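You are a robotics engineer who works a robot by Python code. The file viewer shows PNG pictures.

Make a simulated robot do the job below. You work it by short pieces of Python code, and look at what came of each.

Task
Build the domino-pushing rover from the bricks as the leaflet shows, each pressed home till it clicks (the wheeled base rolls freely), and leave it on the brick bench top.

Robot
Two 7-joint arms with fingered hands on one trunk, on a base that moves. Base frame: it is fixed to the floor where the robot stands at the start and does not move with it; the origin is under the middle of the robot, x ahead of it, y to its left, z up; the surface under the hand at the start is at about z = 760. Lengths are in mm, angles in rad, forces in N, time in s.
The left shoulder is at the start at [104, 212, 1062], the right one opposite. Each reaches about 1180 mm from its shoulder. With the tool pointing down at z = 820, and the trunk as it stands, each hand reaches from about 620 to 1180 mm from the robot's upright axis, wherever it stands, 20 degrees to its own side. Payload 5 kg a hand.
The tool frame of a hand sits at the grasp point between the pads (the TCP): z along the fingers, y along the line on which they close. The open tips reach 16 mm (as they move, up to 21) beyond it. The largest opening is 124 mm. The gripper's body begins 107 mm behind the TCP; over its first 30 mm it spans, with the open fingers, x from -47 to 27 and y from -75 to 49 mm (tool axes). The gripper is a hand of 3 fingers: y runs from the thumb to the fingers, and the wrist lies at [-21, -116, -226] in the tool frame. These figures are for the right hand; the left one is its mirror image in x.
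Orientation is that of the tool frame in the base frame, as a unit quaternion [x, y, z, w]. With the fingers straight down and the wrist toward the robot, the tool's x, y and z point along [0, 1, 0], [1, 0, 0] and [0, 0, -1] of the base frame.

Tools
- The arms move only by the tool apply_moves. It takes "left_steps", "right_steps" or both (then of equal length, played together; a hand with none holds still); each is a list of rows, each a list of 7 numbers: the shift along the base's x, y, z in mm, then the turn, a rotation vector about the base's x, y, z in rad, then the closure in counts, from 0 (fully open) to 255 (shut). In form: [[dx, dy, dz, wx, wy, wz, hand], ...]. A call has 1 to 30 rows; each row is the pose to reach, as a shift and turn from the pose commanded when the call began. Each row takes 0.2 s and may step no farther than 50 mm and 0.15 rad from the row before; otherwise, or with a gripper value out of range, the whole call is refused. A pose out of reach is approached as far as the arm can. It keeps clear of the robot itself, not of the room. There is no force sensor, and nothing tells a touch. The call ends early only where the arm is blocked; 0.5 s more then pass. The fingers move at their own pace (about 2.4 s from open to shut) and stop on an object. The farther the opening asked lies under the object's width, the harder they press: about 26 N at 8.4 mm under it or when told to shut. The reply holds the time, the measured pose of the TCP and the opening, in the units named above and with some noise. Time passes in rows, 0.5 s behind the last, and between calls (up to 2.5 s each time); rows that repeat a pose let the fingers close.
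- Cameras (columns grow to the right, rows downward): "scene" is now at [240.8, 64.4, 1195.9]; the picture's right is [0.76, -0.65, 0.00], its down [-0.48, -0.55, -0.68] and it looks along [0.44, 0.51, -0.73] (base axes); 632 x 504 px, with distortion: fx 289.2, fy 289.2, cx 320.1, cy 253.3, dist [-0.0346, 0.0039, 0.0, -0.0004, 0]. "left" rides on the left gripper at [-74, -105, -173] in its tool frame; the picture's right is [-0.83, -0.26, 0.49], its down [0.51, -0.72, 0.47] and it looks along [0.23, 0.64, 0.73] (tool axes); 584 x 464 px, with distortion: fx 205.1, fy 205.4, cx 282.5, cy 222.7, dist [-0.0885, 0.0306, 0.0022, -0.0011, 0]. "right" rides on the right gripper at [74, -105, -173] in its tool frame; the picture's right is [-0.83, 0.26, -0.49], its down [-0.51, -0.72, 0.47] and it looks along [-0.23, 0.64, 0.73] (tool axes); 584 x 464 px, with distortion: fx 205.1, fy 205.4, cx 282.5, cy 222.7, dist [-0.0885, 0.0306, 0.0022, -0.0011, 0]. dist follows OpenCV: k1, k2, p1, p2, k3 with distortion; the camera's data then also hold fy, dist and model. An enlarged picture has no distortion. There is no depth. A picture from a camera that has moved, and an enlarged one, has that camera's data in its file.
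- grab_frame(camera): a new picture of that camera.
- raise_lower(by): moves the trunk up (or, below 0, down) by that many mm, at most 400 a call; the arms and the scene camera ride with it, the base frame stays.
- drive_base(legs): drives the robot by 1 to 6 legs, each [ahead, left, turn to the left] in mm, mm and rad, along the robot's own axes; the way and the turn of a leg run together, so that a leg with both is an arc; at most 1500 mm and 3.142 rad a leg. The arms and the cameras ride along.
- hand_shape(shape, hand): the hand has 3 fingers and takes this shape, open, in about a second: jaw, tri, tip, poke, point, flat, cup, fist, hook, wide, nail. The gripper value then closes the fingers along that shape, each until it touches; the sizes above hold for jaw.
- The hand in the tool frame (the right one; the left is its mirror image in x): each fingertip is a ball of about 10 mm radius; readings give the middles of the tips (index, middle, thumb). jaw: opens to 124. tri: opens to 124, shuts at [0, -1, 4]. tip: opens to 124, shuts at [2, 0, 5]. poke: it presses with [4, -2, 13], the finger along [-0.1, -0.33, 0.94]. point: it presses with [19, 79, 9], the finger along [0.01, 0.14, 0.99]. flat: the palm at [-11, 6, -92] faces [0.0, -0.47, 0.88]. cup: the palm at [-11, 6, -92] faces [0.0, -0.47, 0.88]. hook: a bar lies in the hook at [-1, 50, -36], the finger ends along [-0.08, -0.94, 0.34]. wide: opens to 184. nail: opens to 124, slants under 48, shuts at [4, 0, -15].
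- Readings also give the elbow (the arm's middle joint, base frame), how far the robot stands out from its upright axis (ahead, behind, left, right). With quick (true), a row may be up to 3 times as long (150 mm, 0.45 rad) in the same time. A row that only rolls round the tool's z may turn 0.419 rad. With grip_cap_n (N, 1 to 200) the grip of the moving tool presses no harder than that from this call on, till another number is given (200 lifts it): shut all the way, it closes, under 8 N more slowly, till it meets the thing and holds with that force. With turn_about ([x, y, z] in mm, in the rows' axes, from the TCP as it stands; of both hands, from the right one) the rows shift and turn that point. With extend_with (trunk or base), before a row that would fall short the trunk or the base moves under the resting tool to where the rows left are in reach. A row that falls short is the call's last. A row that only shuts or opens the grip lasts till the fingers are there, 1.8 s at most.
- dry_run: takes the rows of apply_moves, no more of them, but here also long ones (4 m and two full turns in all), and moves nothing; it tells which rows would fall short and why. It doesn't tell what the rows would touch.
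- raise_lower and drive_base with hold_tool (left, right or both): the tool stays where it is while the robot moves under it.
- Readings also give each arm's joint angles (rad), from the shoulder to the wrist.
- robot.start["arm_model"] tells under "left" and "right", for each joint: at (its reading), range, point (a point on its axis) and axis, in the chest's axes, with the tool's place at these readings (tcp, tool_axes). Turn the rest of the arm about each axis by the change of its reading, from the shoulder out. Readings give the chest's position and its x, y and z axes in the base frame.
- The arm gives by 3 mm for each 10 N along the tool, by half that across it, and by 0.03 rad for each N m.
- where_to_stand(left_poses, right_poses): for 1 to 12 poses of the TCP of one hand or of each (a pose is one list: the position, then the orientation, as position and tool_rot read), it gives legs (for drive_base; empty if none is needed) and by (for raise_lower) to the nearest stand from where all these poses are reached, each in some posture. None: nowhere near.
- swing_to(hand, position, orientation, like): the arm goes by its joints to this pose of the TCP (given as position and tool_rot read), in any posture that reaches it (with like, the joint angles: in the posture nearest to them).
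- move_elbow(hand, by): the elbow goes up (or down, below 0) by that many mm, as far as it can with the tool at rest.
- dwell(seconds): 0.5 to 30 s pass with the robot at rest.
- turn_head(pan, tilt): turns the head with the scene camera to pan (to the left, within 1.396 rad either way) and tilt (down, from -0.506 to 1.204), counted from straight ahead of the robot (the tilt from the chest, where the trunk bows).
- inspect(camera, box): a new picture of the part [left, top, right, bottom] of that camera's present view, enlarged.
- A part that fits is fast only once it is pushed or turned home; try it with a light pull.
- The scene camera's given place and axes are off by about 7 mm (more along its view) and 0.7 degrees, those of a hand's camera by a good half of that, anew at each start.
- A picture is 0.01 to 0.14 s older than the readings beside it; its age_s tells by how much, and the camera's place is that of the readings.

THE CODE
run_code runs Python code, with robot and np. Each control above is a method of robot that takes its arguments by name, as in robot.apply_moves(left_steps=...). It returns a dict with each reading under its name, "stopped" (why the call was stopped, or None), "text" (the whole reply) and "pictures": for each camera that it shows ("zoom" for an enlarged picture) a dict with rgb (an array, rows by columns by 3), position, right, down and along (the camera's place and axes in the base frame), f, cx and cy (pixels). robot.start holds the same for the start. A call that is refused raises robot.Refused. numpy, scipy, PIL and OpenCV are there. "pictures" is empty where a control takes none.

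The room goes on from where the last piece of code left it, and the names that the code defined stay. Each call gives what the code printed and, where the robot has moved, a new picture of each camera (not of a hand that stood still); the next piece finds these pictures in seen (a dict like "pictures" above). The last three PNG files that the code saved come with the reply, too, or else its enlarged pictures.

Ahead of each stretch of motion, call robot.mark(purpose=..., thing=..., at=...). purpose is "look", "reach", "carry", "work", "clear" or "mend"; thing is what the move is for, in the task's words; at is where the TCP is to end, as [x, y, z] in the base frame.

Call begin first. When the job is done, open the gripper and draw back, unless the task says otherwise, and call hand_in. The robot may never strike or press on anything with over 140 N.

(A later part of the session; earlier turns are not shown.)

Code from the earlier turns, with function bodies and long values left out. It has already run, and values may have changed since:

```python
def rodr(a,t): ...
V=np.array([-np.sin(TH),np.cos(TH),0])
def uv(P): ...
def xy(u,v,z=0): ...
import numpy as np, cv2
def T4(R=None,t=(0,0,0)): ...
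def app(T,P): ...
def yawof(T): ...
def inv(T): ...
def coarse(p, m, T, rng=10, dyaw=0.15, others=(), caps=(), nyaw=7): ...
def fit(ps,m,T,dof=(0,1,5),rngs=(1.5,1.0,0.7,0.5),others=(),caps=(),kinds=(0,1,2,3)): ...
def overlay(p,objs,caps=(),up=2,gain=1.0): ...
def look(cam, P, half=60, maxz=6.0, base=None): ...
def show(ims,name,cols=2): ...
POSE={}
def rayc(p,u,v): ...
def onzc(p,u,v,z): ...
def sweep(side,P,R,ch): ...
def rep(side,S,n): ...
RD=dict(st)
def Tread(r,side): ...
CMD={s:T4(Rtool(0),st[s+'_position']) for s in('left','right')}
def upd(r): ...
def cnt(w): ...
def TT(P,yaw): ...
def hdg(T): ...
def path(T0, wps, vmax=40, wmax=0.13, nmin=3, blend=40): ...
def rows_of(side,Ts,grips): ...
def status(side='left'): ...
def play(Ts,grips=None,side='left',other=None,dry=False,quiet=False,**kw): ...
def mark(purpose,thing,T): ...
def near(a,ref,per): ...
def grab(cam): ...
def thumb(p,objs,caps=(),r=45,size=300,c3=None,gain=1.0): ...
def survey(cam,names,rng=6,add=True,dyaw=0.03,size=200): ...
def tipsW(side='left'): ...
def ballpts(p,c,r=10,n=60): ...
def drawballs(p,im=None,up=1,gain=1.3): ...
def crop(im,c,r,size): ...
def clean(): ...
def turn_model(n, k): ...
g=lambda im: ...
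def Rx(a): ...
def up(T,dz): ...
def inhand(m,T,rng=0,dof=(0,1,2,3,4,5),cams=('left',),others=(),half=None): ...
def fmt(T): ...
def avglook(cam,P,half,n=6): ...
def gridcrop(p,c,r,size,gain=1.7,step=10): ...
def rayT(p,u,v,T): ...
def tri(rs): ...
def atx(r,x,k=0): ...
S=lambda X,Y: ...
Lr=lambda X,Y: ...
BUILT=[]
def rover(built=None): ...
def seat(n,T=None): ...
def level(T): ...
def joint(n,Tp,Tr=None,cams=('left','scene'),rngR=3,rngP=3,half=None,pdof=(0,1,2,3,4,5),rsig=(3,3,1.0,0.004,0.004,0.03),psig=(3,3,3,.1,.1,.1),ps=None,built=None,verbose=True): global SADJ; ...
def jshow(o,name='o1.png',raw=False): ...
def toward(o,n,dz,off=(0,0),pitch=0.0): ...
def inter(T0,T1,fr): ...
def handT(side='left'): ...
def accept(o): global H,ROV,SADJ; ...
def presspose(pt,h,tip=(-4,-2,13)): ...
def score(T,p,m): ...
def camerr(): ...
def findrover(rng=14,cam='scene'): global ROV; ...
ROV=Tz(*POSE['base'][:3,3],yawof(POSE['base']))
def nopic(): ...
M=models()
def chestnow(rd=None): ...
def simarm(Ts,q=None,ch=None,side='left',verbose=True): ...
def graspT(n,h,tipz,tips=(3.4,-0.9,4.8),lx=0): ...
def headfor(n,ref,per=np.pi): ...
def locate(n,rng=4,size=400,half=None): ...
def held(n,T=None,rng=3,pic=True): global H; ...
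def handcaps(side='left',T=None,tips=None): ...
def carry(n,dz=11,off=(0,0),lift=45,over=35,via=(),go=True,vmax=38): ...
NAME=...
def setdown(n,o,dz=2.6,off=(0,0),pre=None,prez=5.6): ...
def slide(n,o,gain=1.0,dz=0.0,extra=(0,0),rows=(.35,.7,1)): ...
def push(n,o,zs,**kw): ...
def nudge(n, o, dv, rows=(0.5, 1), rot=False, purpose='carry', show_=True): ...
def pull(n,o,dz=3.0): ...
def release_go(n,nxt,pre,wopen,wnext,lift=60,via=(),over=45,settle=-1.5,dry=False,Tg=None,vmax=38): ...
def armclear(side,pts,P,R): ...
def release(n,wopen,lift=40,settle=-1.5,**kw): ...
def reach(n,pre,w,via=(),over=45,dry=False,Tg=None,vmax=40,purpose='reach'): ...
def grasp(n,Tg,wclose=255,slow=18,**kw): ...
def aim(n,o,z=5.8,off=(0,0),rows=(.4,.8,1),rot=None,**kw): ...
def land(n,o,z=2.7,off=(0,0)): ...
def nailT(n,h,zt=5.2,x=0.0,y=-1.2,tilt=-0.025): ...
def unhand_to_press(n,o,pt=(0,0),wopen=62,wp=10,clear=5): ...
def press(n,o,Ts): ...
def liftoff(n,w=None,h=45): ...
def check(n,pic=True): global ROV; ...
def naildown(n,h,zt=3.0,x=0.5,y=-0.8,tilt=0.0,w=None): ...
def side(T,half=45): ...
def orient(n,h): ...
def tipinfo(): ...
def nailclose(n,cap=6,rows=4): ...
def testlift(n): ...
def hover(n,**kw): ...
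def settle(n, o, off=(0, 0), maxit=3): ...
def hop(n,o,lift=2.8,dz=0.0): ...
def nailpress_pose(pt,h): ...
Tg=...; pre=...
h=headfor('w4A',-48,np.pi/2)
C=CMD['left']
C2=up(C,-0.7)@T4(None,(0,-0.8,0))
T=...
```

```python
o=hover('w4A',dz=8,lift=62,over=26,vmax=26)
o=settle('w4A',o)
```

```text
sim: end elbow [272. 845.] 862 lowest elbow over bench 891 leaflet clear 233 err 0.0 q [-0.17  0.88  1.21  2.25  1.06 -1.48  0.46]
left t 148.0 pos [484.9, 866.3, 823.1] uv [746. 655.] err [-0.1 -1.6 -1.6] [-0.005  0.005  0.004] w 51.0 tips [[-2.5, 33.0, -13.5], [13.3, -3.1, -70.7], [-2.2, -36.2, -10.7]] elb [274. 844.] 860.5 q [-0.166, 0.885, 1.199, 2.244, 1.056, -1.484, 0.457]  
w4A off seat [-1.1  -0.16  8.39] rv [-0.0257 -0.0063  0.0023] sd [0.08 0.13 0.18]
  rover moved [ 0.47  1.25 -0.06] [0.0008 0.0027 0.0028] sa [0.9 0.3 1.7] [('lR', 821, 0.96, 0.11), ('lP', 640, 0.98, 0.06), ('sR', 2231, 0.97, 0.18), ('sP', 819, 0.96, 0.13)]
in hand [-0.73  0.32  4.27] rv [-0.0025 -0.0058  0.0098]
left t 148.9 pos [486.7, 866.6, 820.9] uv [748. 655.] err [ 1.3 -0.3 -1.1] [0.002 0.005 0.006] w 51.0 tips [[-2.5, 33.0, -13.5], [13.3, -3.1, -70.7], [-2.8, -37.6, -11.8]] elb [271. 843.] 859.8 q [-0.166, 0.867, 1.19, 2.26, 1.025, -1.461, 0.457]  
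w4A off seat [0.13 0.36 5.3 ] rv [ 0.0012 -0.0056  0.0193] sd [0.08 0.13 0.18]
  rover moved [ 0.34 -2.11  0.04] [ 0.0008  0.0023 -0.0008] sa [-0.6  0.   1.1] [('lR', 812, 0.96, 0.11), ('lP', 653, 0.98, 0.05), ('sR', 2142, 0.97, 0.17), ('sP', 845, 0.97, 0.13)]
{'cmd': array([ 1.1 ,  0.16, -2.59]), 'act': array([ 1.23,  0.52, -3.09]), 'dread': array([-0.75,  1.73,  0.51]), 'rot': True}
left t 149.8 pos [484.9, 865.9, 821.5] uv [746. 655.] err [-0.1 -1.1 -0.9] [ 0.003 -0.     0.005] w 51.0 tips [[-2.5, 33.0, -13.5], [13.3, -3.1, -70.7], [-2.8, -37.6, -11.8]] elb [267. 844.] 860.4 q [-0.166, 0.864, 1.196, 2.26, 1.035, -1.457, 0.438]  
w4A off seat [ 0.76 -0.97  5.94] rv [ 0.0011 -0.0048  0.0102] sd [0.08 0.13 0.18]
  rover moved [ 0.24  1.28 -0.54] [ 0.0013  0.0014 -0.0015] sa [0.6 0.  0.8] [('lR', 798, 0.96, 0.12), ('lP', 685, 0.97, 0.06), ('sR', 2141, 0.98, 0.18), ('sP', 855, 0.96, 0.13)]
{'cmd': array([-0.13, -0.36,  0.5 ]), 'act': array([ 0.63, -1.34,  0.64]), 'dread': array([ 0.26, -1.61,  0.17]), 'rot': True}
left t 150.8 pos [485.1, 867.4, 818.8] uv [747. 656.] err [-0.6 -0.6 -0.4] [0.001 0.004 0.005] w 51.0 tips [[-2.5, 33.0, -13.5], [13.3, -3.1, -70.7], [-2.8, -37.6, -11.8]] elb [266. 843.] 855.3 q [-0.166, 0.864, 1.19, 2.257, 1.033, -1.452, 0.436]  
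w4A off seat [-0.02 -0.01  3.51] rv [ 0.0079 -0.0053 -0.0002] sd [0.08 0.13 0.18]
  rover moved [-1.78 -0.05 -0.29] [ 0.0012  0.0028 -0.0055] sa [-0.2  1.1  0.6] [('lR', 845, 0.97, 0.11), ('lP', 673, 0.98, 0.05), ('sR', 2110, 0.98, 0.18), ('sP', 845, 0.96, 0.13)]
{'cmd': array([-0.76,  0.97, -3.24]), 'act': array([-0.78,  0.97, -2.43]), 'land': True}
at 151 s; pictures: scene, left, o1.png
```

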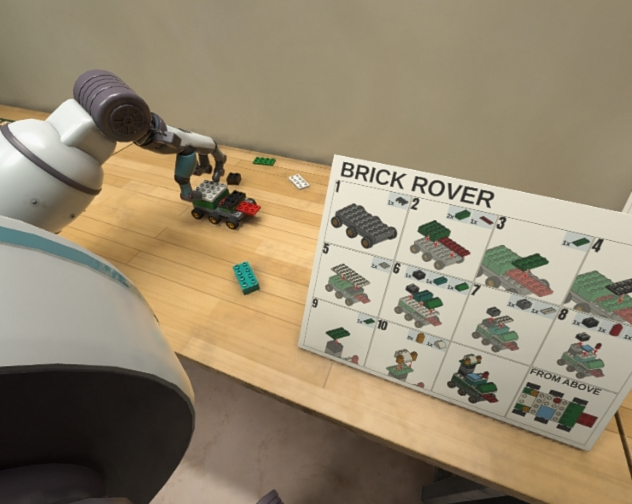

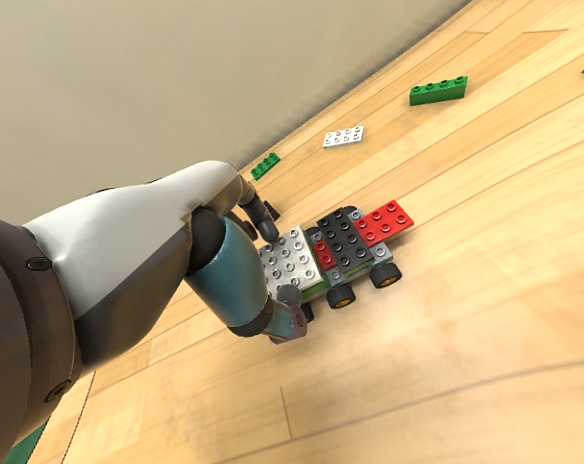

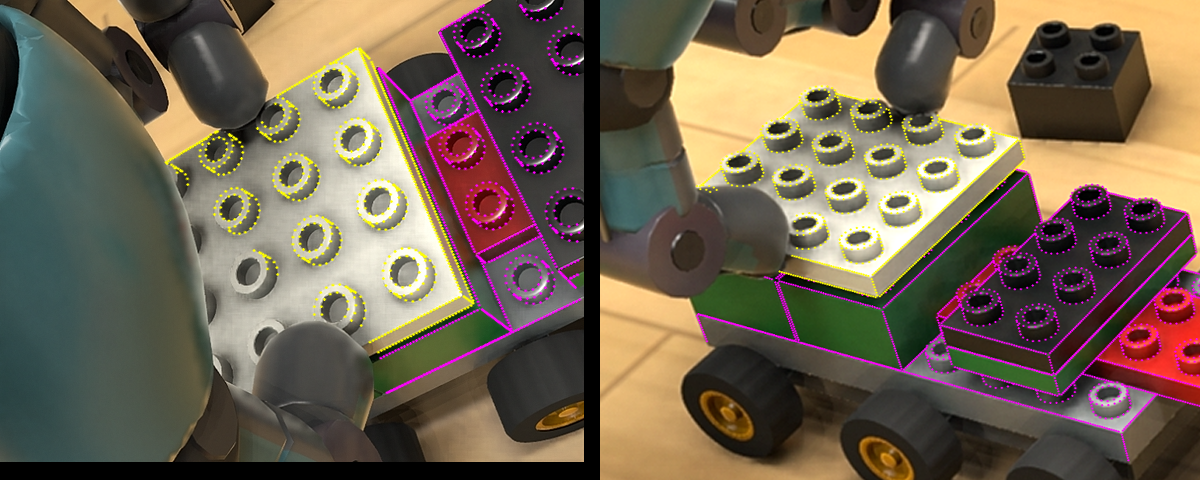

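```python
Tp0=unhand_to_press('w4A',o)
o=joint('w4A',o['Tp'],rngR=3,rngP=2);accept(o)
if np.abs(o['E'][:2,3]).max()<0.5:o=press('w4A',o,[up(Tp0,z) for z in(2,-1,-5,-10,-15,-19,-23)])
else: jshow(o)
```

```text
left t 153.9 pos [484.7, 872.5, 823.8] uv [748. 661.] err [-0.3 -0.  -0.9] [0.001 0.002 0.004] w 21.4 tips [[-6.6, 12.4, -18.7], [12.4, -5.2, -60.3], [-3.8, -16.4, -19.8]] elb [266. 845.] 860.7 q [-0.175, 0.869, 1.21, 2.243, 1.058, -1.454, 0.429]  
w4A off seat [ 0.49 -0.03  2.15] rv [-0.0051  0.0493  0.035 ] sd [0.14 0.21 0.27]
  rover moved [-3.67  0.32  1.23] [ 0.0007  0.0003 -0.0043] sa [-0.9  2.2  2.4] [('lR', 361, 0.42, 0.09), ('lP', 224, 0.4, 0.16), ('sR', 1130, 0.53, 0.17), ('sP', 347, 0.46, 0.29)]
left t 155.9 pos [483.8, 870.8, 812.4] uv [747. 660.] err [-1.2 -1.7 15.7] [-0.001 -0.014  0.002] w 14.0 tips [[-7.3, 10.5, -20.6], [12.7, -5.7, -61.0], [-2.7, -12.6, -20.9]] elb [262. 840.] 852.7 q [-0.171, 0.848, 1.182, 2.239, 1.035, -1.414, 0.421]  
w4A off seat [ 0.05 -0.04  1.43] rv [-0.0062  0.0451 -0.0001] sd [0.07 0.14 0.18]
  rover moved [-0.84 -1.32 -1.89] [ 0.0006  0.0008 -0.0007] sa [-0.4  0.3 -0.4] [('lR', 822, 0.96, 0.09), ('lP', 460, 0.99, 0.05), ('sR', 2125, 0.98, 0.19), ('sP', 618, 0.94, 0.14)]
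cam-based err [-0.62 -0.23 14.94]
tips on seat [[8.6, 10.2, 22.7], [-11.5, -6.7, 62.8], [4.2, -12.9, 22.7]]
at 156 s; pictures: scene, left, o1.png
```

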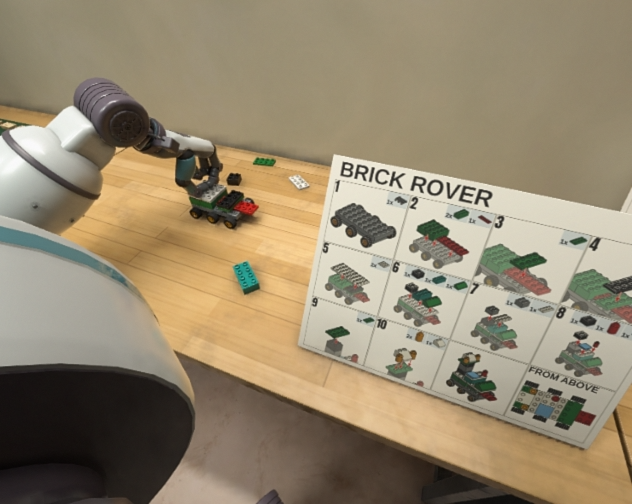

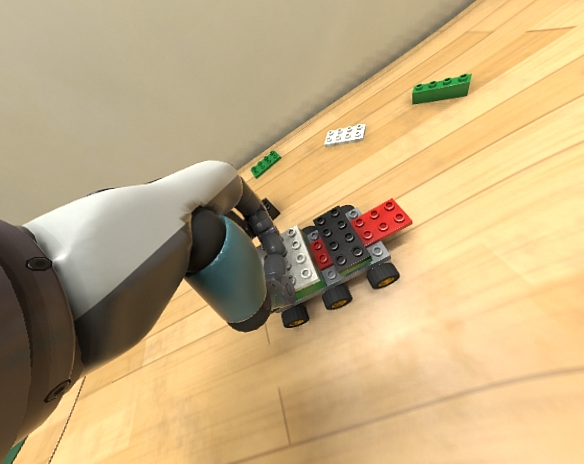

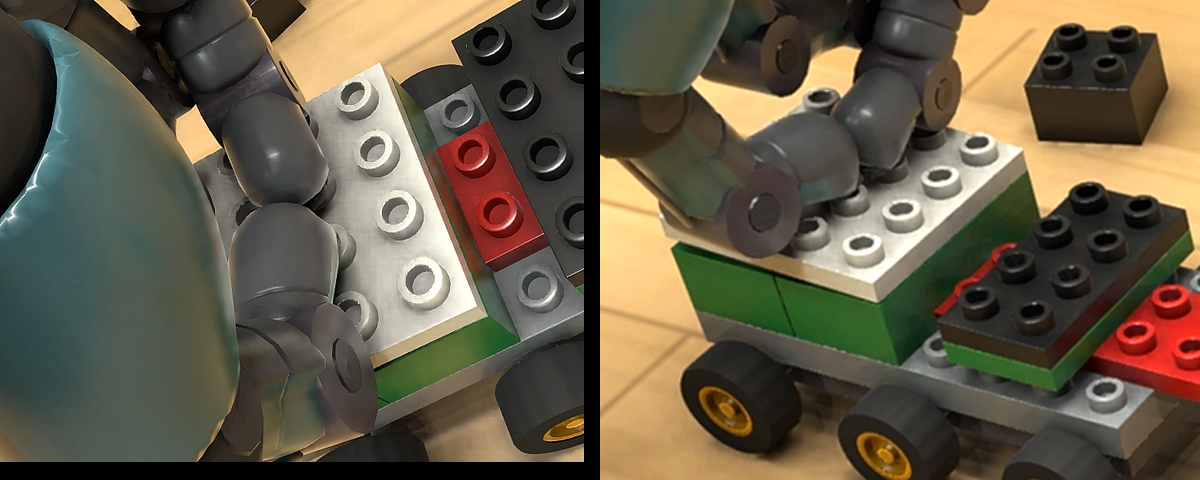

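```python
def repress(n,o,pt,depth,zs=None):
    C=CMD['left'];e=max(0,Tread(RD,'left')[2,3]-C[2,3]);tw=app(inv(seat(n)),tipsW())[[0,2]].mean(0)
    sh=ROV[:3,:3]@np.array([pt[0]-tw[0],pt[1]-tw[1],0]);A=up(C,e);B=T4(None,sh)@A
    mark('work',NAME[n],up(B,-depth))
    play([up(C,e*.5),up(A,1),up(A,8),up(T4(None,sh*.6)@A,10),up(B,8),up(B,5)],quiet=True)
    o2=joint(n,o['Tp'],rngR=6,rngP=5);accept(o2);tw=app(inv(seat(n)),tipsW())[[0,2]].mean(0);sh=ROV[:3,:3]@np.array([pt[0]-tw[0],0,0]);print('tips at',np.round(tw,1))
    B=T4(None,sh if np.linalg.norm(sh)>1.2 else (0,0,0))@B
    return B,press(n,o2,[up(B,z) for z in np.linspace(4,-depth,6)])
B,o=repress('w4A',o,(-10,-0.5),15)
```

```text
w4A off seat [ 0.06 -0.03  1.45] rv [-0.0036  0.044  -0.0009] sd [0.06 0.11 0.16]
  rover moved [-2.66  2.19  0.93] [0.0003 0.0029 0.0033] sa [1.  1.5 1. ] [('lR', 962, 0.95, 0.09), ('lP', 729, 0.97, 0.07), ('sR', 2125, 0.98, 0.17), ('sP', 811, 0.98, 0.15)]
tips at [-10.1  -0.5  23.3]
left t 159.5 pos [482.0, 887.7, 815.1] uv [750. 676.] err [ 1.2 -0.7 17.7] [-0.    -0.017  0.004] w 12.4 tips [[-6.2, 14.4, -15.9], [11.8, -5.1, -56.9], [-3.2, -14.2, -18.6]] elb [256. 838.] 848.4 q [-0.168, 0.836, 1.204, 2.21, 1.054, -1.414, 0.377]  
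w4A off seat [ 0.16 -0.07  0.31] rv [-0.014  -0.0022 -0.0004] sd [0.07 0.12 0.17]
  rover moved [ 1.28 -1.19 -0.33] [-0.0001  0.0027 -0.0016] sa [0.5 1.1 0.1] [('lR', 864, 0.98, 0.1), ('lP', 659, 0.97, 0.06), ('sR', 2122, 0.98, 0.19), ('sP', 774, 0.98, 0.14)]
cam-based err [-0.52  1.15 17.14]
tips on seat [[-7.8, 16.7, 20.2], [-25.9, -3.6, 60.8], [-10.6, -12.0, 22.4]]
at 159 s; pictures: scene, left, o1.png
```

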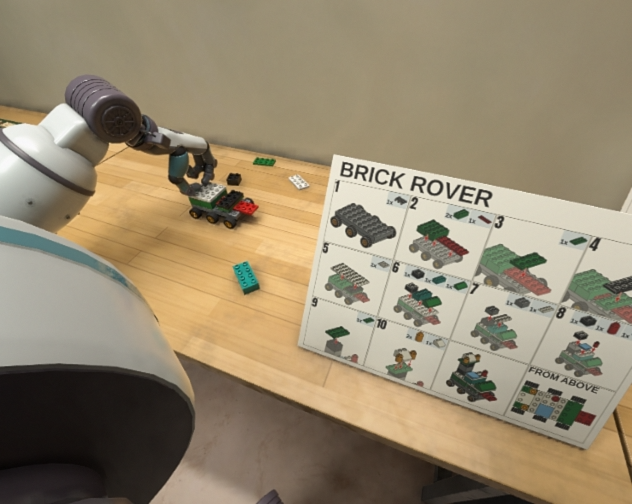

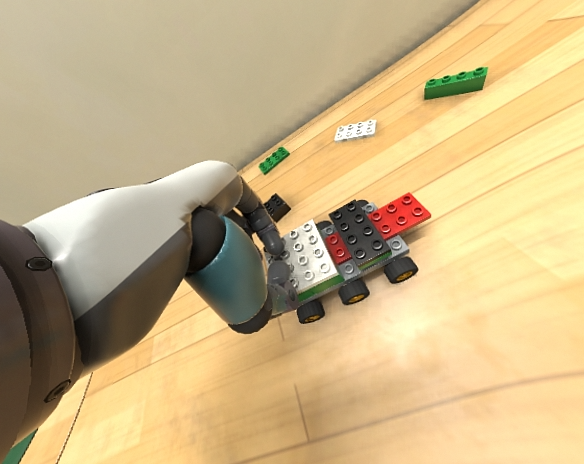

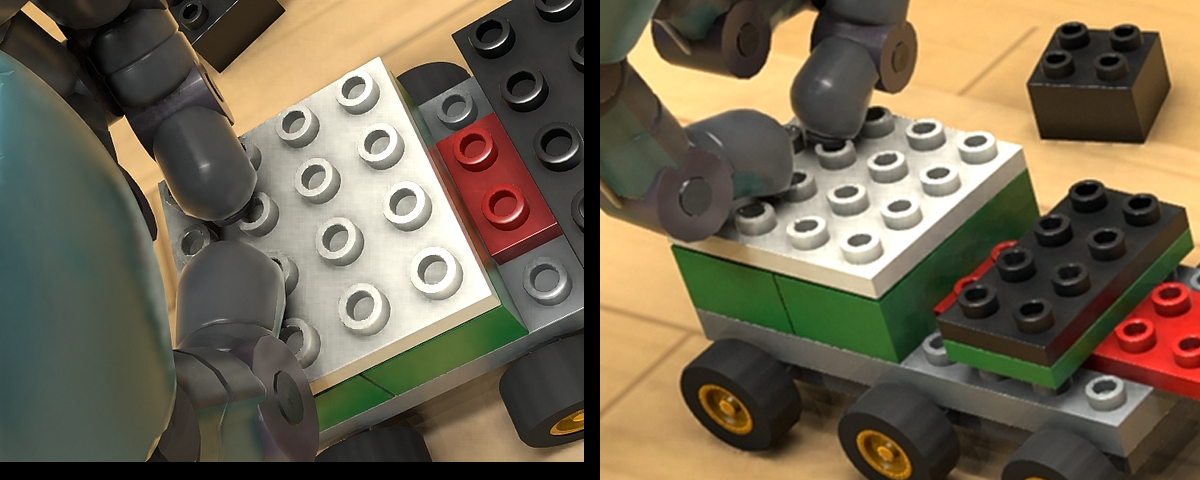

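```python
C=CMD['left'];Tm=Tread(RD,'left');piv=app(Tm,(-4.5,3,-6));ax=Tm[:3,0]
def rock(C,piv,ax,a,e):
    # turn about the contact point; the commanded pose lies e under the real one
    Rr=T4(None,piv)@T4(rodr(ax,a))@T4(None,-piv);return T4(None,-e)@Rr@T4(None,e)@C
e=Tm[:3,3]-C[:3,3]
o=press('w4A',o,[rock(C,piv,ax,a,e) for a in(-.04,-.08,-.12)])
```

```text
left t 160.6 pos [481.5, 885.5, 815.6] uv [749. 674.] err [-0.  -3.1 18.5] [-0.003 -0.015 -0.001] w 8.6 tips [[-4.4, 14.6, -13.9], [11.8, -5.1, -56.9], [-2.9, -13.1, -17.2]] elb [232. 828.] 825.4 q [-0.152, 0.763, 1.201, 2.26, 0.993, -1.321, 0.356]  
w4A off seat [ 0.17 -0.05 -0.04] rv [ 0.0022 -0.0031 -0.0003] sd [0.07 0.14 0.18]
  rover moved [2.57 0.23 0.26] [ 0.0018  0.002  -0.0001] sa [0.6 0.9 0.6] [('lR', 836, 0.98, 0.08), ('lP', 687, 0.98, 0.06), ('sR', 2061, 0.98, 0.17), ('sP', 749, 0.98, 0.13)]
cam-based err [-0.73 -2.12 19.5 ]
tips on seat [[-10.2, 13.7, 20.0], [-26.6, -11.6, 59.9], [-11.6, -14.2, 19.6]]
at 161 s; pictures: scene, left, o1.png
```

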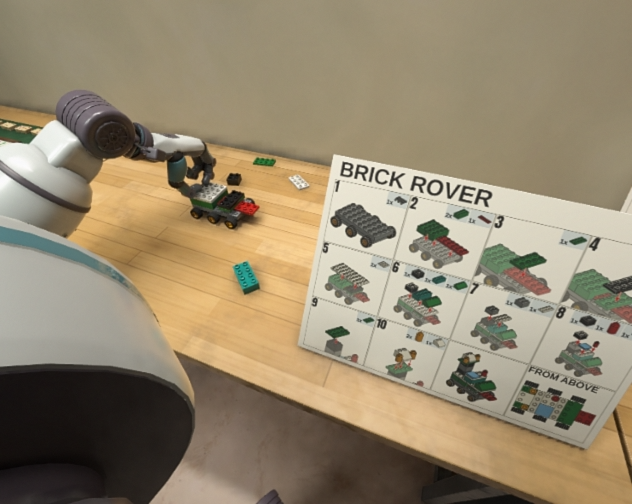

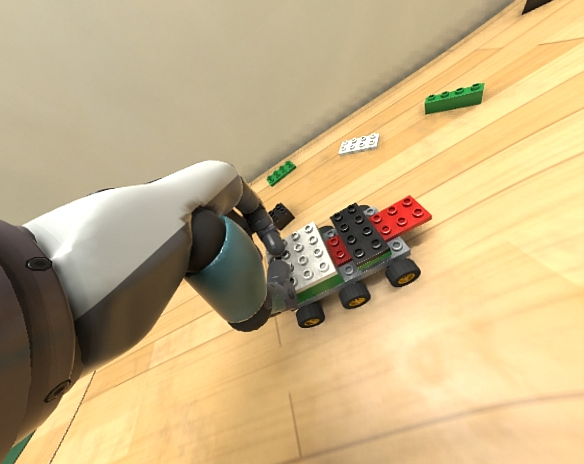

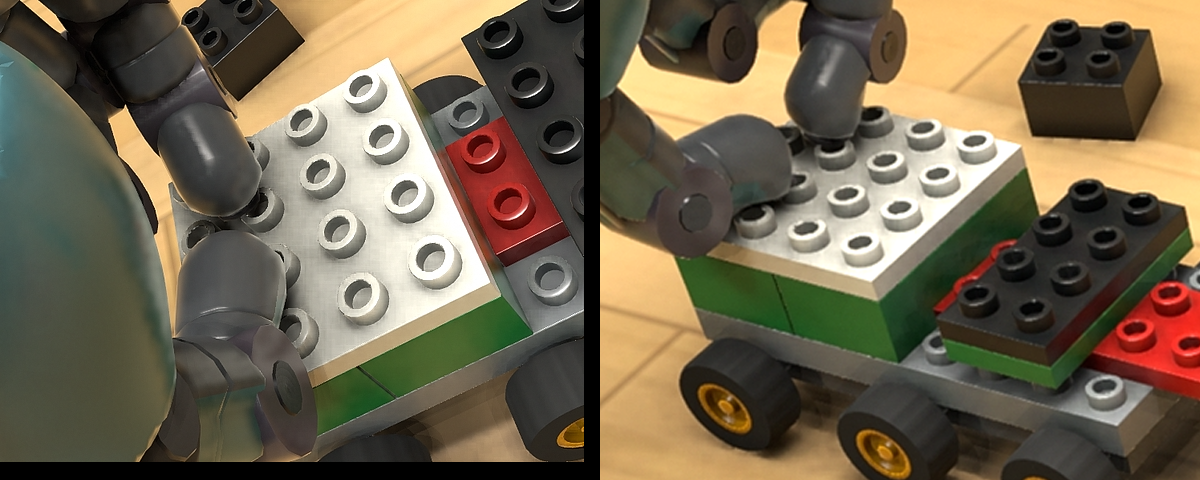

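```python
liftoff('w4A',58)
o=check('w4A');BUILT.append('w4A')
h=headfor('w4B',-74,np.pi/2);orient('w4B',h);Tg=nailT('w4B',h,3.0,y=-0.8,tilt=0);pre=up(Tg,30)
W1=TT(xy(830,300,850),h)
Ts=path(CMD['left'],[TT(xy(800,480,875),h+0.5),W1],vmax=40,blend=45);simarm(Ts)
Ts2=path(W1,[TT(xy(810,160,820),h),pre,Tg],vmax=30);simarm(Ts+Ts2);r=play(Ts+Ts2,dry=True)
```

```text
rover moved [-1.4  0.1  0. ] 0.0012 [(0.17, 0.99)]
w4A off seat [ 0.18 -0.1  -0.06] rv [ 0.0032 -0.0029  0.0004] sd [0.07 0.1  0.17]
  rover moved [ 0.01 -0.01  0.01] [0.0013 0.0017 0.    ] sa [1.2 0.4 0.5] [('lR', 852, 0.96, 0.1), ('lP', 1038, 0.99, 0.07), ('sR', 2006, 0.98, 0.18), ('sP', 1083, 0.99, 0.13)]
sim: end elbow [562. 776.] 1111 lowest elbow over bench 903 leaflet clear 83 err 0.0 q [-0.17  1.73  0.78  1.99  1.87 -0.87 -0.36]
sim: end elbow [670. 618.] 1187 lowest elbow over bench 903 leaflet clear 39 err 0.0 q [-0.37  2.17  0.72  2.04  1.53 -0.46  0.22]
23 rows: every row is in reach
left fingertips at the last pose, as now bent (base frame): [[716.0, 337.0, 769.0], [702.0, 380.0, 820.0], [672.0, 402.0, 771.0]]
at 162 s; pictures: scene, left, o1.png
```

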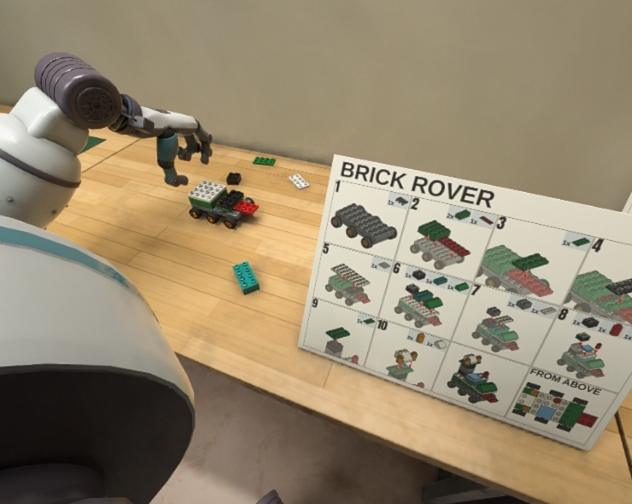

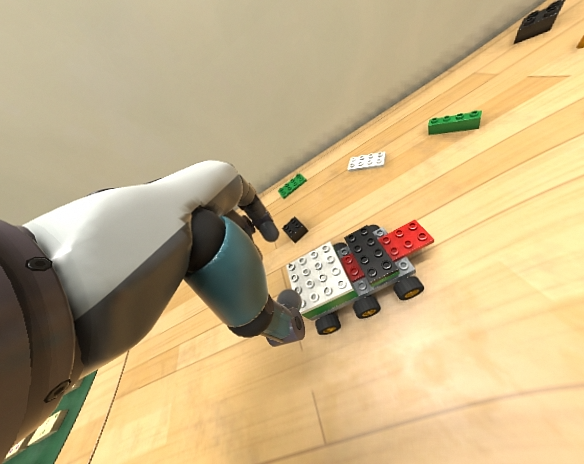

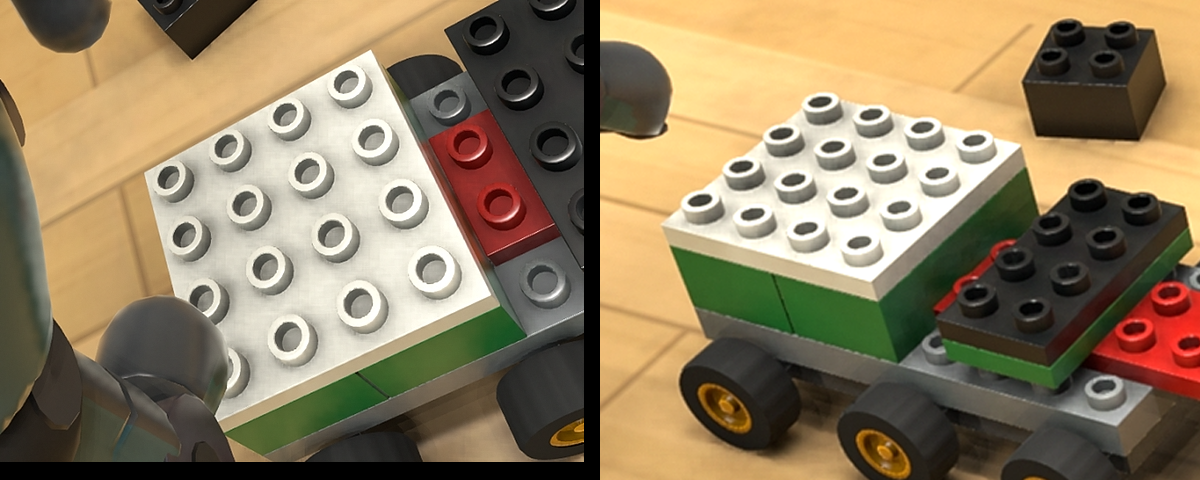

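```python
mark('reach',NAME['w4B'],Tg)
r=play(Ts)
a=look('left',xy(640,120,830),260);show([a['rgb']],'o1.png');pBack=a
```

```text
left t 165.3 pos [683.1, 557.3, 851.3] uv [830. 298.] err [ 0.7 -2.3  1.3] [ 0.009 -0.001 -0.   ] w 57.8 tips [[-1.3, 38.7, -5.9], [11.8, -5.1, -56.9], [-1.9, -38.9, -7.6]] elb [562. 772.] 1112.4 q [-0.175, 1.738, 0.791, 1.993, 1.855, -0.873, -0.346]
at 165 s; pictures: scene, left, o1.png
```

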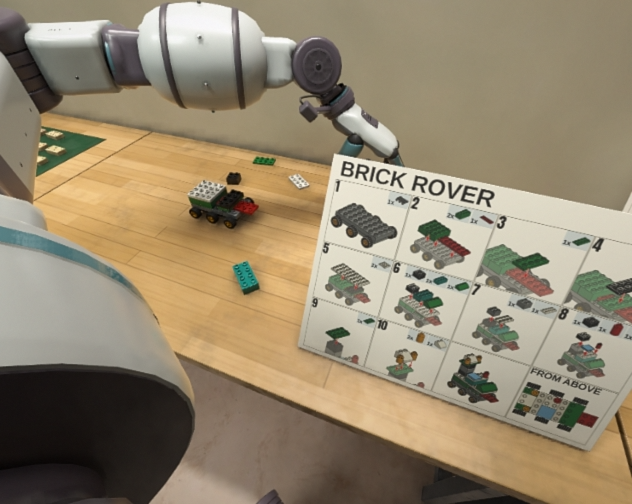

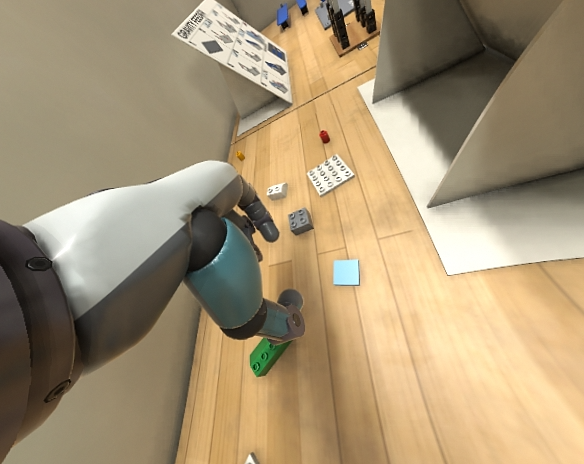

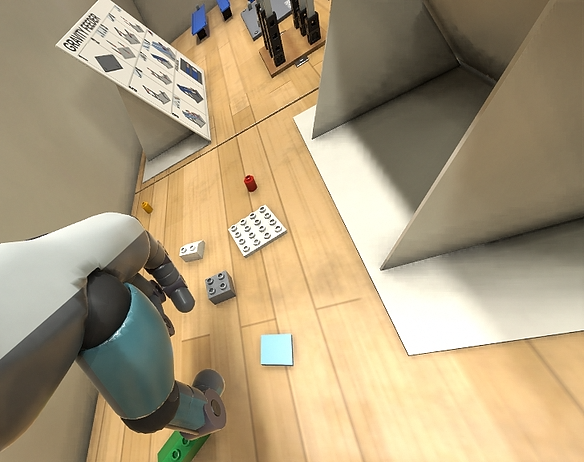

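```python
for b_,t_ in(((381,268),(548,0)),((313,138),(330,0))):
    P=onzc(pBack,*b_,761);o_,d_=rayc(pBack,*t_);Q=o_+d_*((P-o_)@V)/(d_@V);print(np.round(uv(P)),np.round(uv(Q)),round(Q[2]))
print([np.round(uv(onzc(pBack,*q,761))) for q in((409,355),(294,116))])
T=locate('w4B',5)
for n in('rr','grey','tile','ws'):locate(n,5)
nopic()
```

```text
[668. 229.] [618. 229.] 935
[664. -25.] [626. -25.] 902
[array([680., 315.]), array([ 673., -111.])]
w4B shift [1.3 0.3] 0.001 [(0.15, 0.91)] free z 1.7
rr shift [1.3 0.3] 0.0 [(0.09, 1.0)] free z -2.9
grey shift [ 1.2 -0.1] 0.002 [(0.1, 1.0)] free z 1.5
tile shift [ 1.1 -0.1] 0.001 [(0.07, 0.99)] free z 2.3
ws shift [0.9 0.4] -0.005 [(0.12, 0.8)] free z 2.6
at 165 s; pictures: o1.png
```

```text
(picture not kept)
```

```python
h=headfor('w4B',-74,np.pi/2);Tg=nailT('w4B',h,3.0,y=-0.8,tilt=0);pre=up(Tg,26)
reach('w4B',pre,58,via=[TT(xy(806,150,812),h)],over=0,Tg=Tg,vmax=32)
locate('w4B')
```

```text
sim: end elbow [669. 619.] 1185 lowest elbow over bench 1114 leaflet clear 39 err 0.0 q [-0.38  2.17  0.73  2.03  1.53 -0.46  0.21]
left t 167.5 pos [696.1, 369.8, 789.4] uv [780. 116.] err [ 0.  -0.4  0.4] [ 0.005 -0.003  0.001] w 57.8 tips [[-1.3, 38.7, -5.9], [11.8, -5.1, -56.9], [-1.9, -38.9, -7.6]] elb [664. 628.] 1191.6 q [-0.37, 2.149, 0.773, 2.046, 1.562, -0.522, 0.199]  
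w4B shift [-0.9  0. ] -0.002 [(0.13, 0.97)] free z 1.5
at 168 s; pictures: scene, left, o1.png
```

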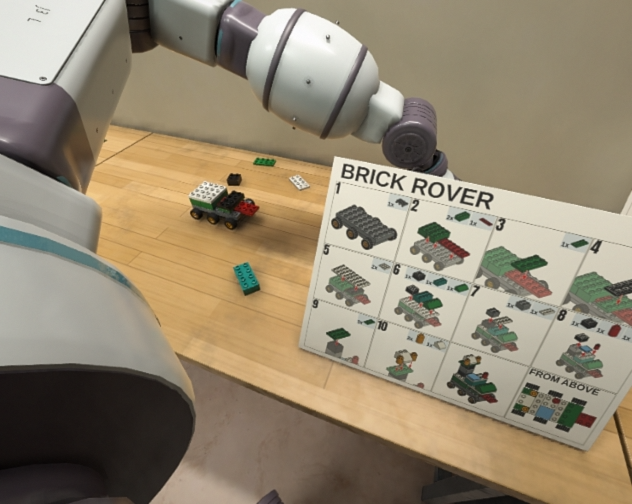

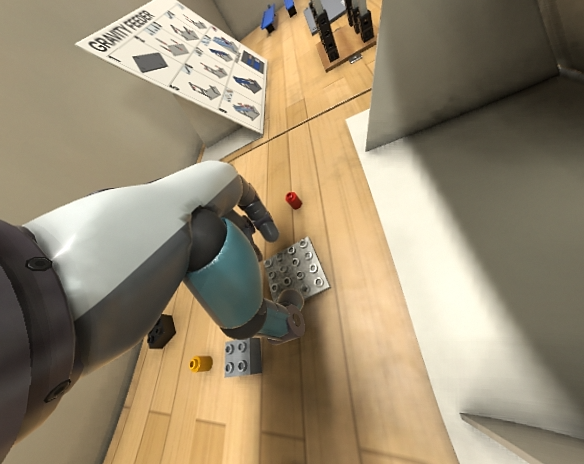

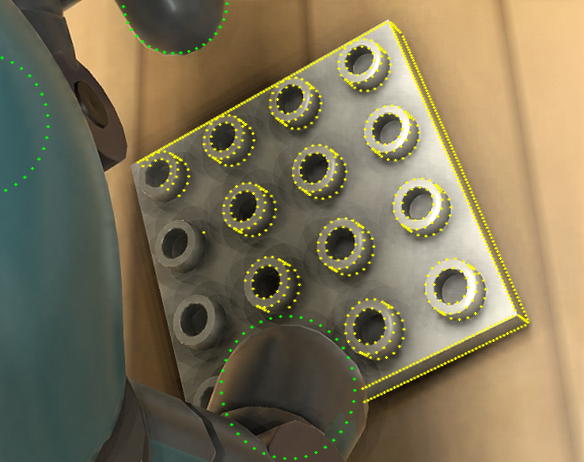

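```python
def locate(n,rng=4,half=None,wfree=0.75):
    m=M[n];caps=handcaps();p=look('left',POSE[n][:3,3]+[0,0,8],half or max(m['nx'],m['ny'])*8+22)
    T,s=coarse(p,m,POSE[n],rng,0.03,caps=caps,nyaw=3);T,cs,e=fit([p],m,T,caps=caps)
    Tz_,_,e2=fit([p],m,T,dof=(0,1,2,5),caps=caps,rngs=(.8,.5));dz=Tz_[2,3]-T[2,3];w=wfree*(1 if m['nx']*m['ny']>4 else .6 if m['nx']>1 else .2)
    Tn=T.copy();Tn[:2,3]=(1-w)*T[:2,3]+w*Tz_[:2,3]
    print(n,'shift',np.round(Tn[:2,3]-POSE[n][:2,3],1),round(yawof(T)-yawof(POSE[n]),3),e,'free z',round(dz,1));POSE[n]=Tn
    show([drawballs(p,overlay(p,[(m,T)],caps,up=1))],'o1.png');return Tn
locate('w4B')
h=headfor('w4B',-74,np.pi/2);T=naildown('w4B',h,zt=2.6,x=0.3,y=-0.6,tilt=0.0);show([look('left',T[:3,3],52)['rgb']],'o1.png')
```

```text
w4B shift [-0.5  0.3] 0.0 [(0.13, 0.98)] free z 1.5
left t 169.0 pos [694.3, 370.8, 765.4] uv [778. 118.] err [0.1 0.3 2.8] [ 0.001 -0.004  0.006] w 57.3 tips [[-1.2, 39.5, -7.3], [11.8, -5.1, -56.9], [-1.2, -39.8, -8.0]] elb [668. 621.] 1180.2 q [-0.407, 2.157, 0.754, 2.039, 1.504, -0.478, 0.234]  
cam-based err [ 0.77 -0.28  3.69]
w4B world [694.2  370.95 761.43] rv [-0.0081 -0.0036 -2.533 ] in hand [-0.2  -1.09  4.86] rv [ 0.     -0.0093  0.0039] [(0.06, 0.96)]
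index, thumb: height over bench [12.2, 12.8] y [40.6, -38.7]
at 169 s; pictures: scene, left, o1.png
```

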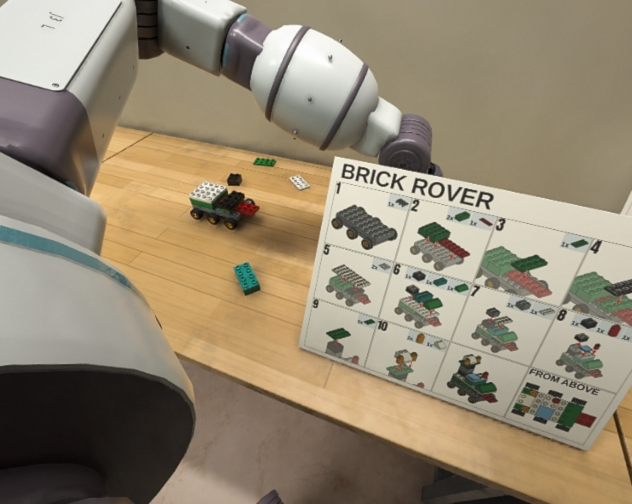

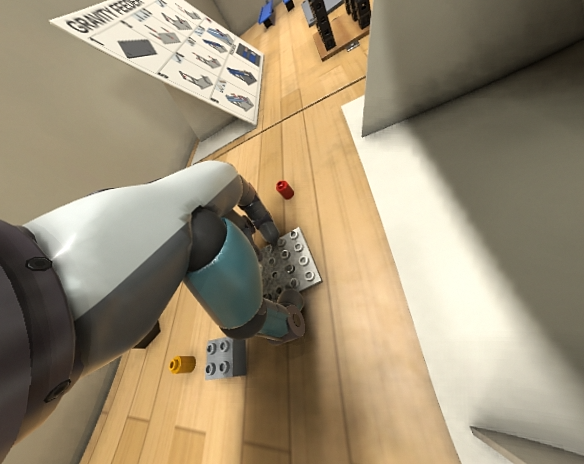

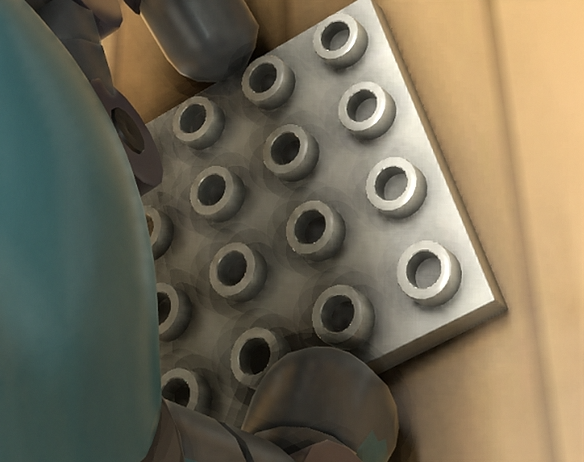

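```python
T=nailclose('w4B')
if 48<RD['left_width']<58:T=testlift('w4B')
show([look('left',T[:3,3],52)['rgb']],'o1.png')
```

```text
left t 170.3 pos [694.9, 369.0, 763.3] uv [778. 116.] err [ 0.7 -1.5  0.7] [ 0.005 -0.003  0.003] w 54.4 tips [[-2.3, 35.8, -9.1], [12.1, -5.0, -66.3], [-1.7, -36.8, -11.2]] elb [669. 620.] 1181.9 q [-0.407, 2.161, 0.754, 2.037, 1.504, -0.48, 0.234]  
w4B world [694.54 370.47 759.62] rv [-0.0033 -0.0026 -2.5314] in hand [-0.35 -0.41  4.25] rv [-0.0027 -0.0089  0.0012] [(0.05, 0.97)]
index, thumb on part [[2.0, 36.2, 13.2], [1.5, -36.3, 15.5]]
left t 171.5 pos [695.0, 369.8, 776.5] uv [779. 117.] err [ 0.8 -0.7 -2.1] [ 0.007 -0.002  0.003] w 53.9 tips [[-1.8, 35.8, -10.1], [11.8, -2.2, -69.7], [-3.0, -37.2, -10.9]] elb [668. 624.] 1185.6 q [-0.384, 2.154, 0.759, 2.044, 1.536, -0.499, 0.215]  
w4B world [693.92 370.63 771.9 ] rv [ 0.0801  0.0179 -2.5181] in hand [-0.24 -0.39  5.14] rv [-0.0065  0.0581 -0.012 ] [(0.05, 0.98)]
index, thumb on part [[1.1, 36.3, 15.1], [1.4, -36.7, 16.4]]
at 172 s; pictures: scene, left, o1.png
```

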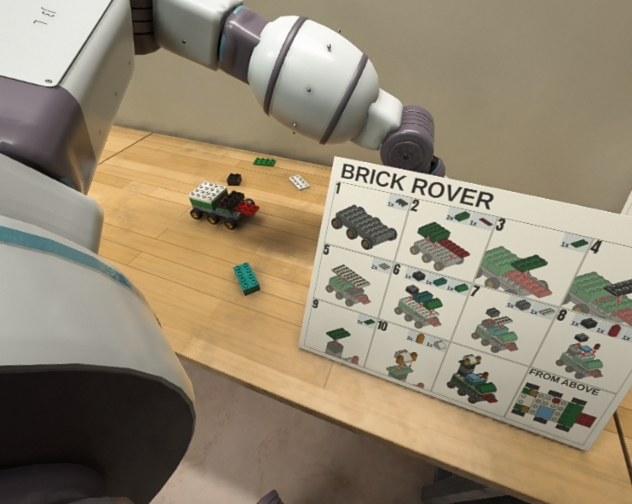

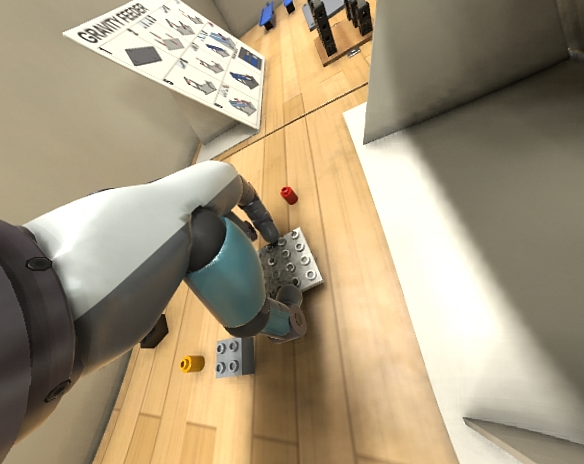

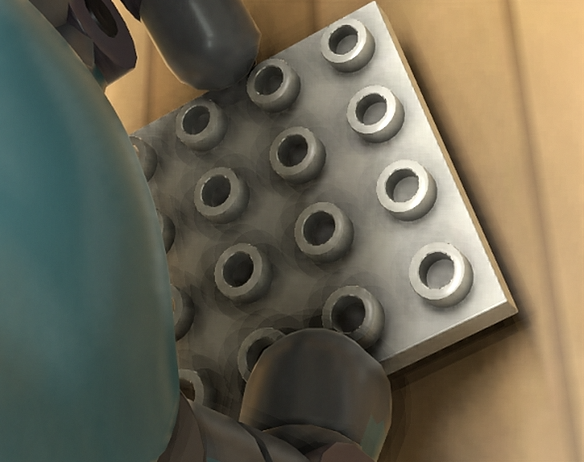

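```python
p=findrover(3)
via=[TT(xy(796,128,803),h),TT(xy(818,220,815),h),TT(xy(822,340,828),h+0.12),TT(xy(790,480,848),h+0.75)]
Ts=carry('w4B',dz=9,off=(1.5,0),lift=12,over=22,via=via,go=False,vmax=27)
```

```text
rover moved [0.1 0.1 0. ] 0.0014 [(0.15, 0.97)]
sim: end elbow [289. 847.] 870 lowest elbow over bench 900 leaflet clear 39 err 0.0 q [-0.16  0.92  1.13  2.31  1.06 -1.44  0.57]
24 rows: every row is in reach
left fingertips at the last pose, as now bent (base frame): [[540.0, 819.0, 835.0], [498.0, 824.0, 894.0], [471.0, 797.0, 837.0]]
at 172 s; pictures: scene, 1080_zoom.png
```

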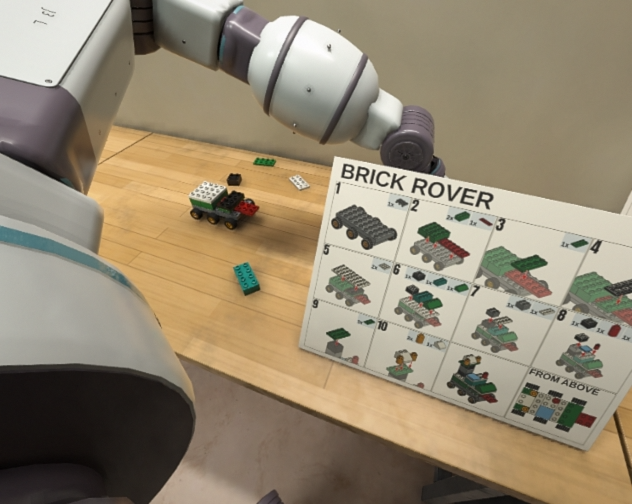

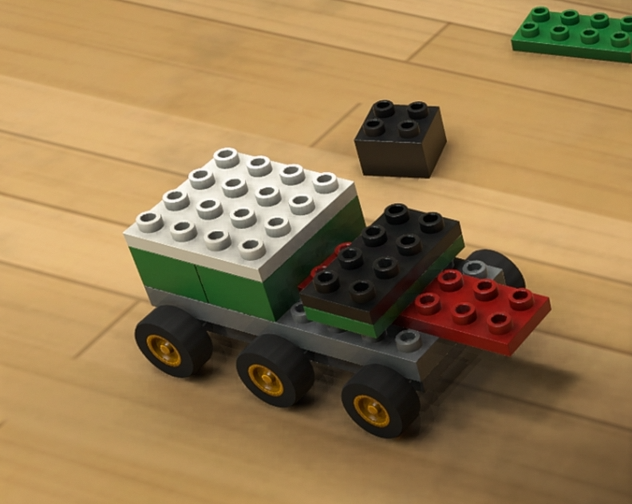

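```python
o=hover('w4B',dz=9,off=(1.5,0),lift=12,over=22,via=via,vmax=27);jshow(o)
```

```text
sim: end elbow [289. 847.] 870 lowest elbow over bench 900 leaflet clear 39 err 0.0 q [-0.16  0.92  1.13  2.31  1.06 -1.44  0.57]
left t 176.6 pos [503.7, 810.3, 825.5] uv [745. 596.] err [-1.8  0.2 -0.2] [ 0.003  0.005 -0.   ] w 53.8 tips [[-1.8, 35.8, -10.1], [12.1, -2.5, -70.5], [-3.0, -37.2, -10.9]] elb [291. 844.] 869.8 q [-0.155, 0.922, 1.136, 2.313, 1.065, -1.45, 0.574]  
w4B off seat [ 0.83 -1.34  8.82] rv [-0.0111  0.0604  0.    ] sd [0.08 0.12 0.14]
  rover moved [-0.48  0.2  -0.22] [0.0027 0.0017 0.0003] sa [1.2 0.9 0.3] [('lR', 502, 0.97, 0.09), ('lP', 699, 0.97, 0.06), ('sR', 1602, 0.95, 0.16), ('sP', 880, 0.97, 0.13)]
in hand [-0.02 -0.52  4.94] rv [-0.0031  0.1155 -0.0138]
at 177 s; pictures: scene, left, o1.png
```

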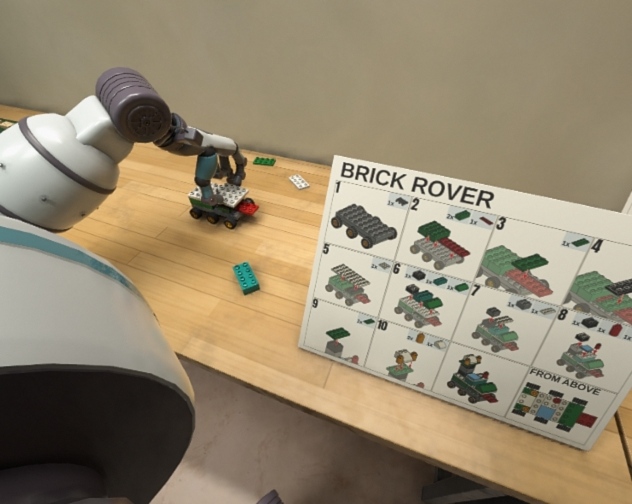

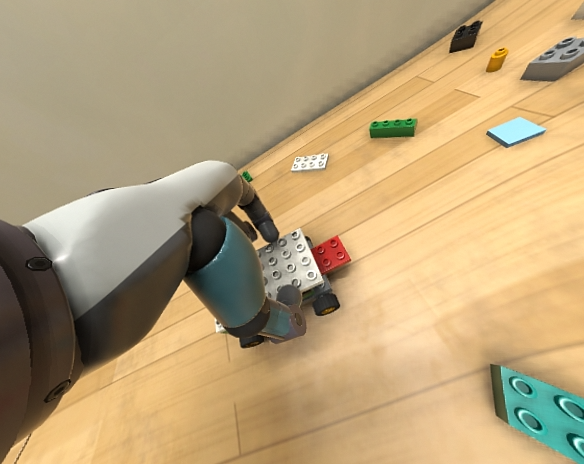

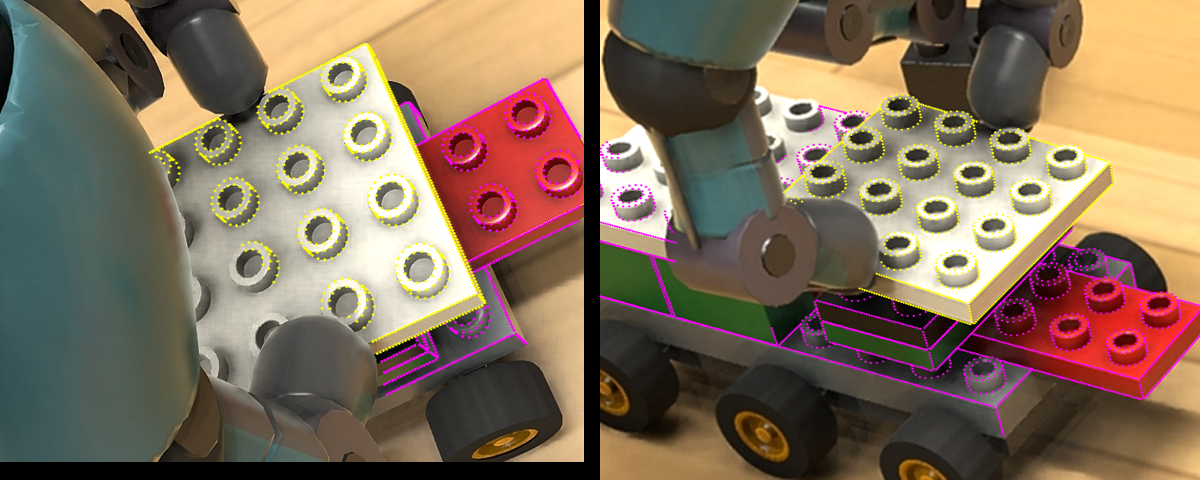

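```python
o=settle('w4B',o,off=(0.7,0))
```

```text
left t 177.5 pos [506.4, 810.3, 822.2] uv [748. 595.] err [-0.2 -0.7 -0.6] [ 0.005  0.002 -0.001] w 53.8 tips [[-1.8, 35.8, -10.1], [12.1, -2.5, -70.5], [-3.0, -37.2, -10.9]] elb [281. 842.] 854.7 q [-0.138, 0.892, 1.136, 2.292, 1.1, -1.414, 0.553]  
w4B off seat [0.5  1.16 6.4 ] rv [ 0.0027  0.0005 -0.0009] sd [0.07 0.11 0.13]
  rover moved [-0.05 -0.1   0.43] [ 0.0015  0.0013 -0.0007] sa [1.2 1.1 0.7] [('lR', 477, 0.96, 0.1), ('lP', 651, 0.97, 0.06), ('sR', 1593, 0.94, 0.17), ('sP', 870, 0.98, 0.13)]
{'cmd': array([-0.13,  1.34, -3.02]), 'act': array([-0.33,  2.5 , -2.41]), 'dread': array([ 1.36,  1.2 , -0.38]), 'rot': True}
left t 178.3 pos [505.2, 810.9, 818.4] uv [747. 596.] err [-0.2 -0.3 -0.7] [ 0.005  0.002 -0.001] w 53.8 tips [[-1.8, 35.8, -10.1], [12.1, -2.5, -70.5], [-3.0, -37.2, -10.9]] elb [281. 841.] 854.2 q [-0.14, 0.885, 1.133, 2.293, 1.096, -1.408, 0.55]  
w4B off seat [-0.01 -0.04  3.44] rv [-0.001  -0.0068  0.0038] sd [0.07 0.12 0.13]
  rover moved [ 0.78 -1.29 -0.65] [0.0016 0.0009 0.003 ] sa [ 0.1 -0.  -0.2] [('lR', 453, 0.97, 0.1), ('lP', 680, 0.98, 0.06), ('sR', 1460, 0.95, 0.18), ('sP', 863, 0.97, 0.13)]
{'cmd': array([-0.5 , -1.16, -3.7 ]), 'act': array([-0.51, -1.2 , -2.96]), 'land': True}
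at 178 s; pictures: scene, left, o1.png
```

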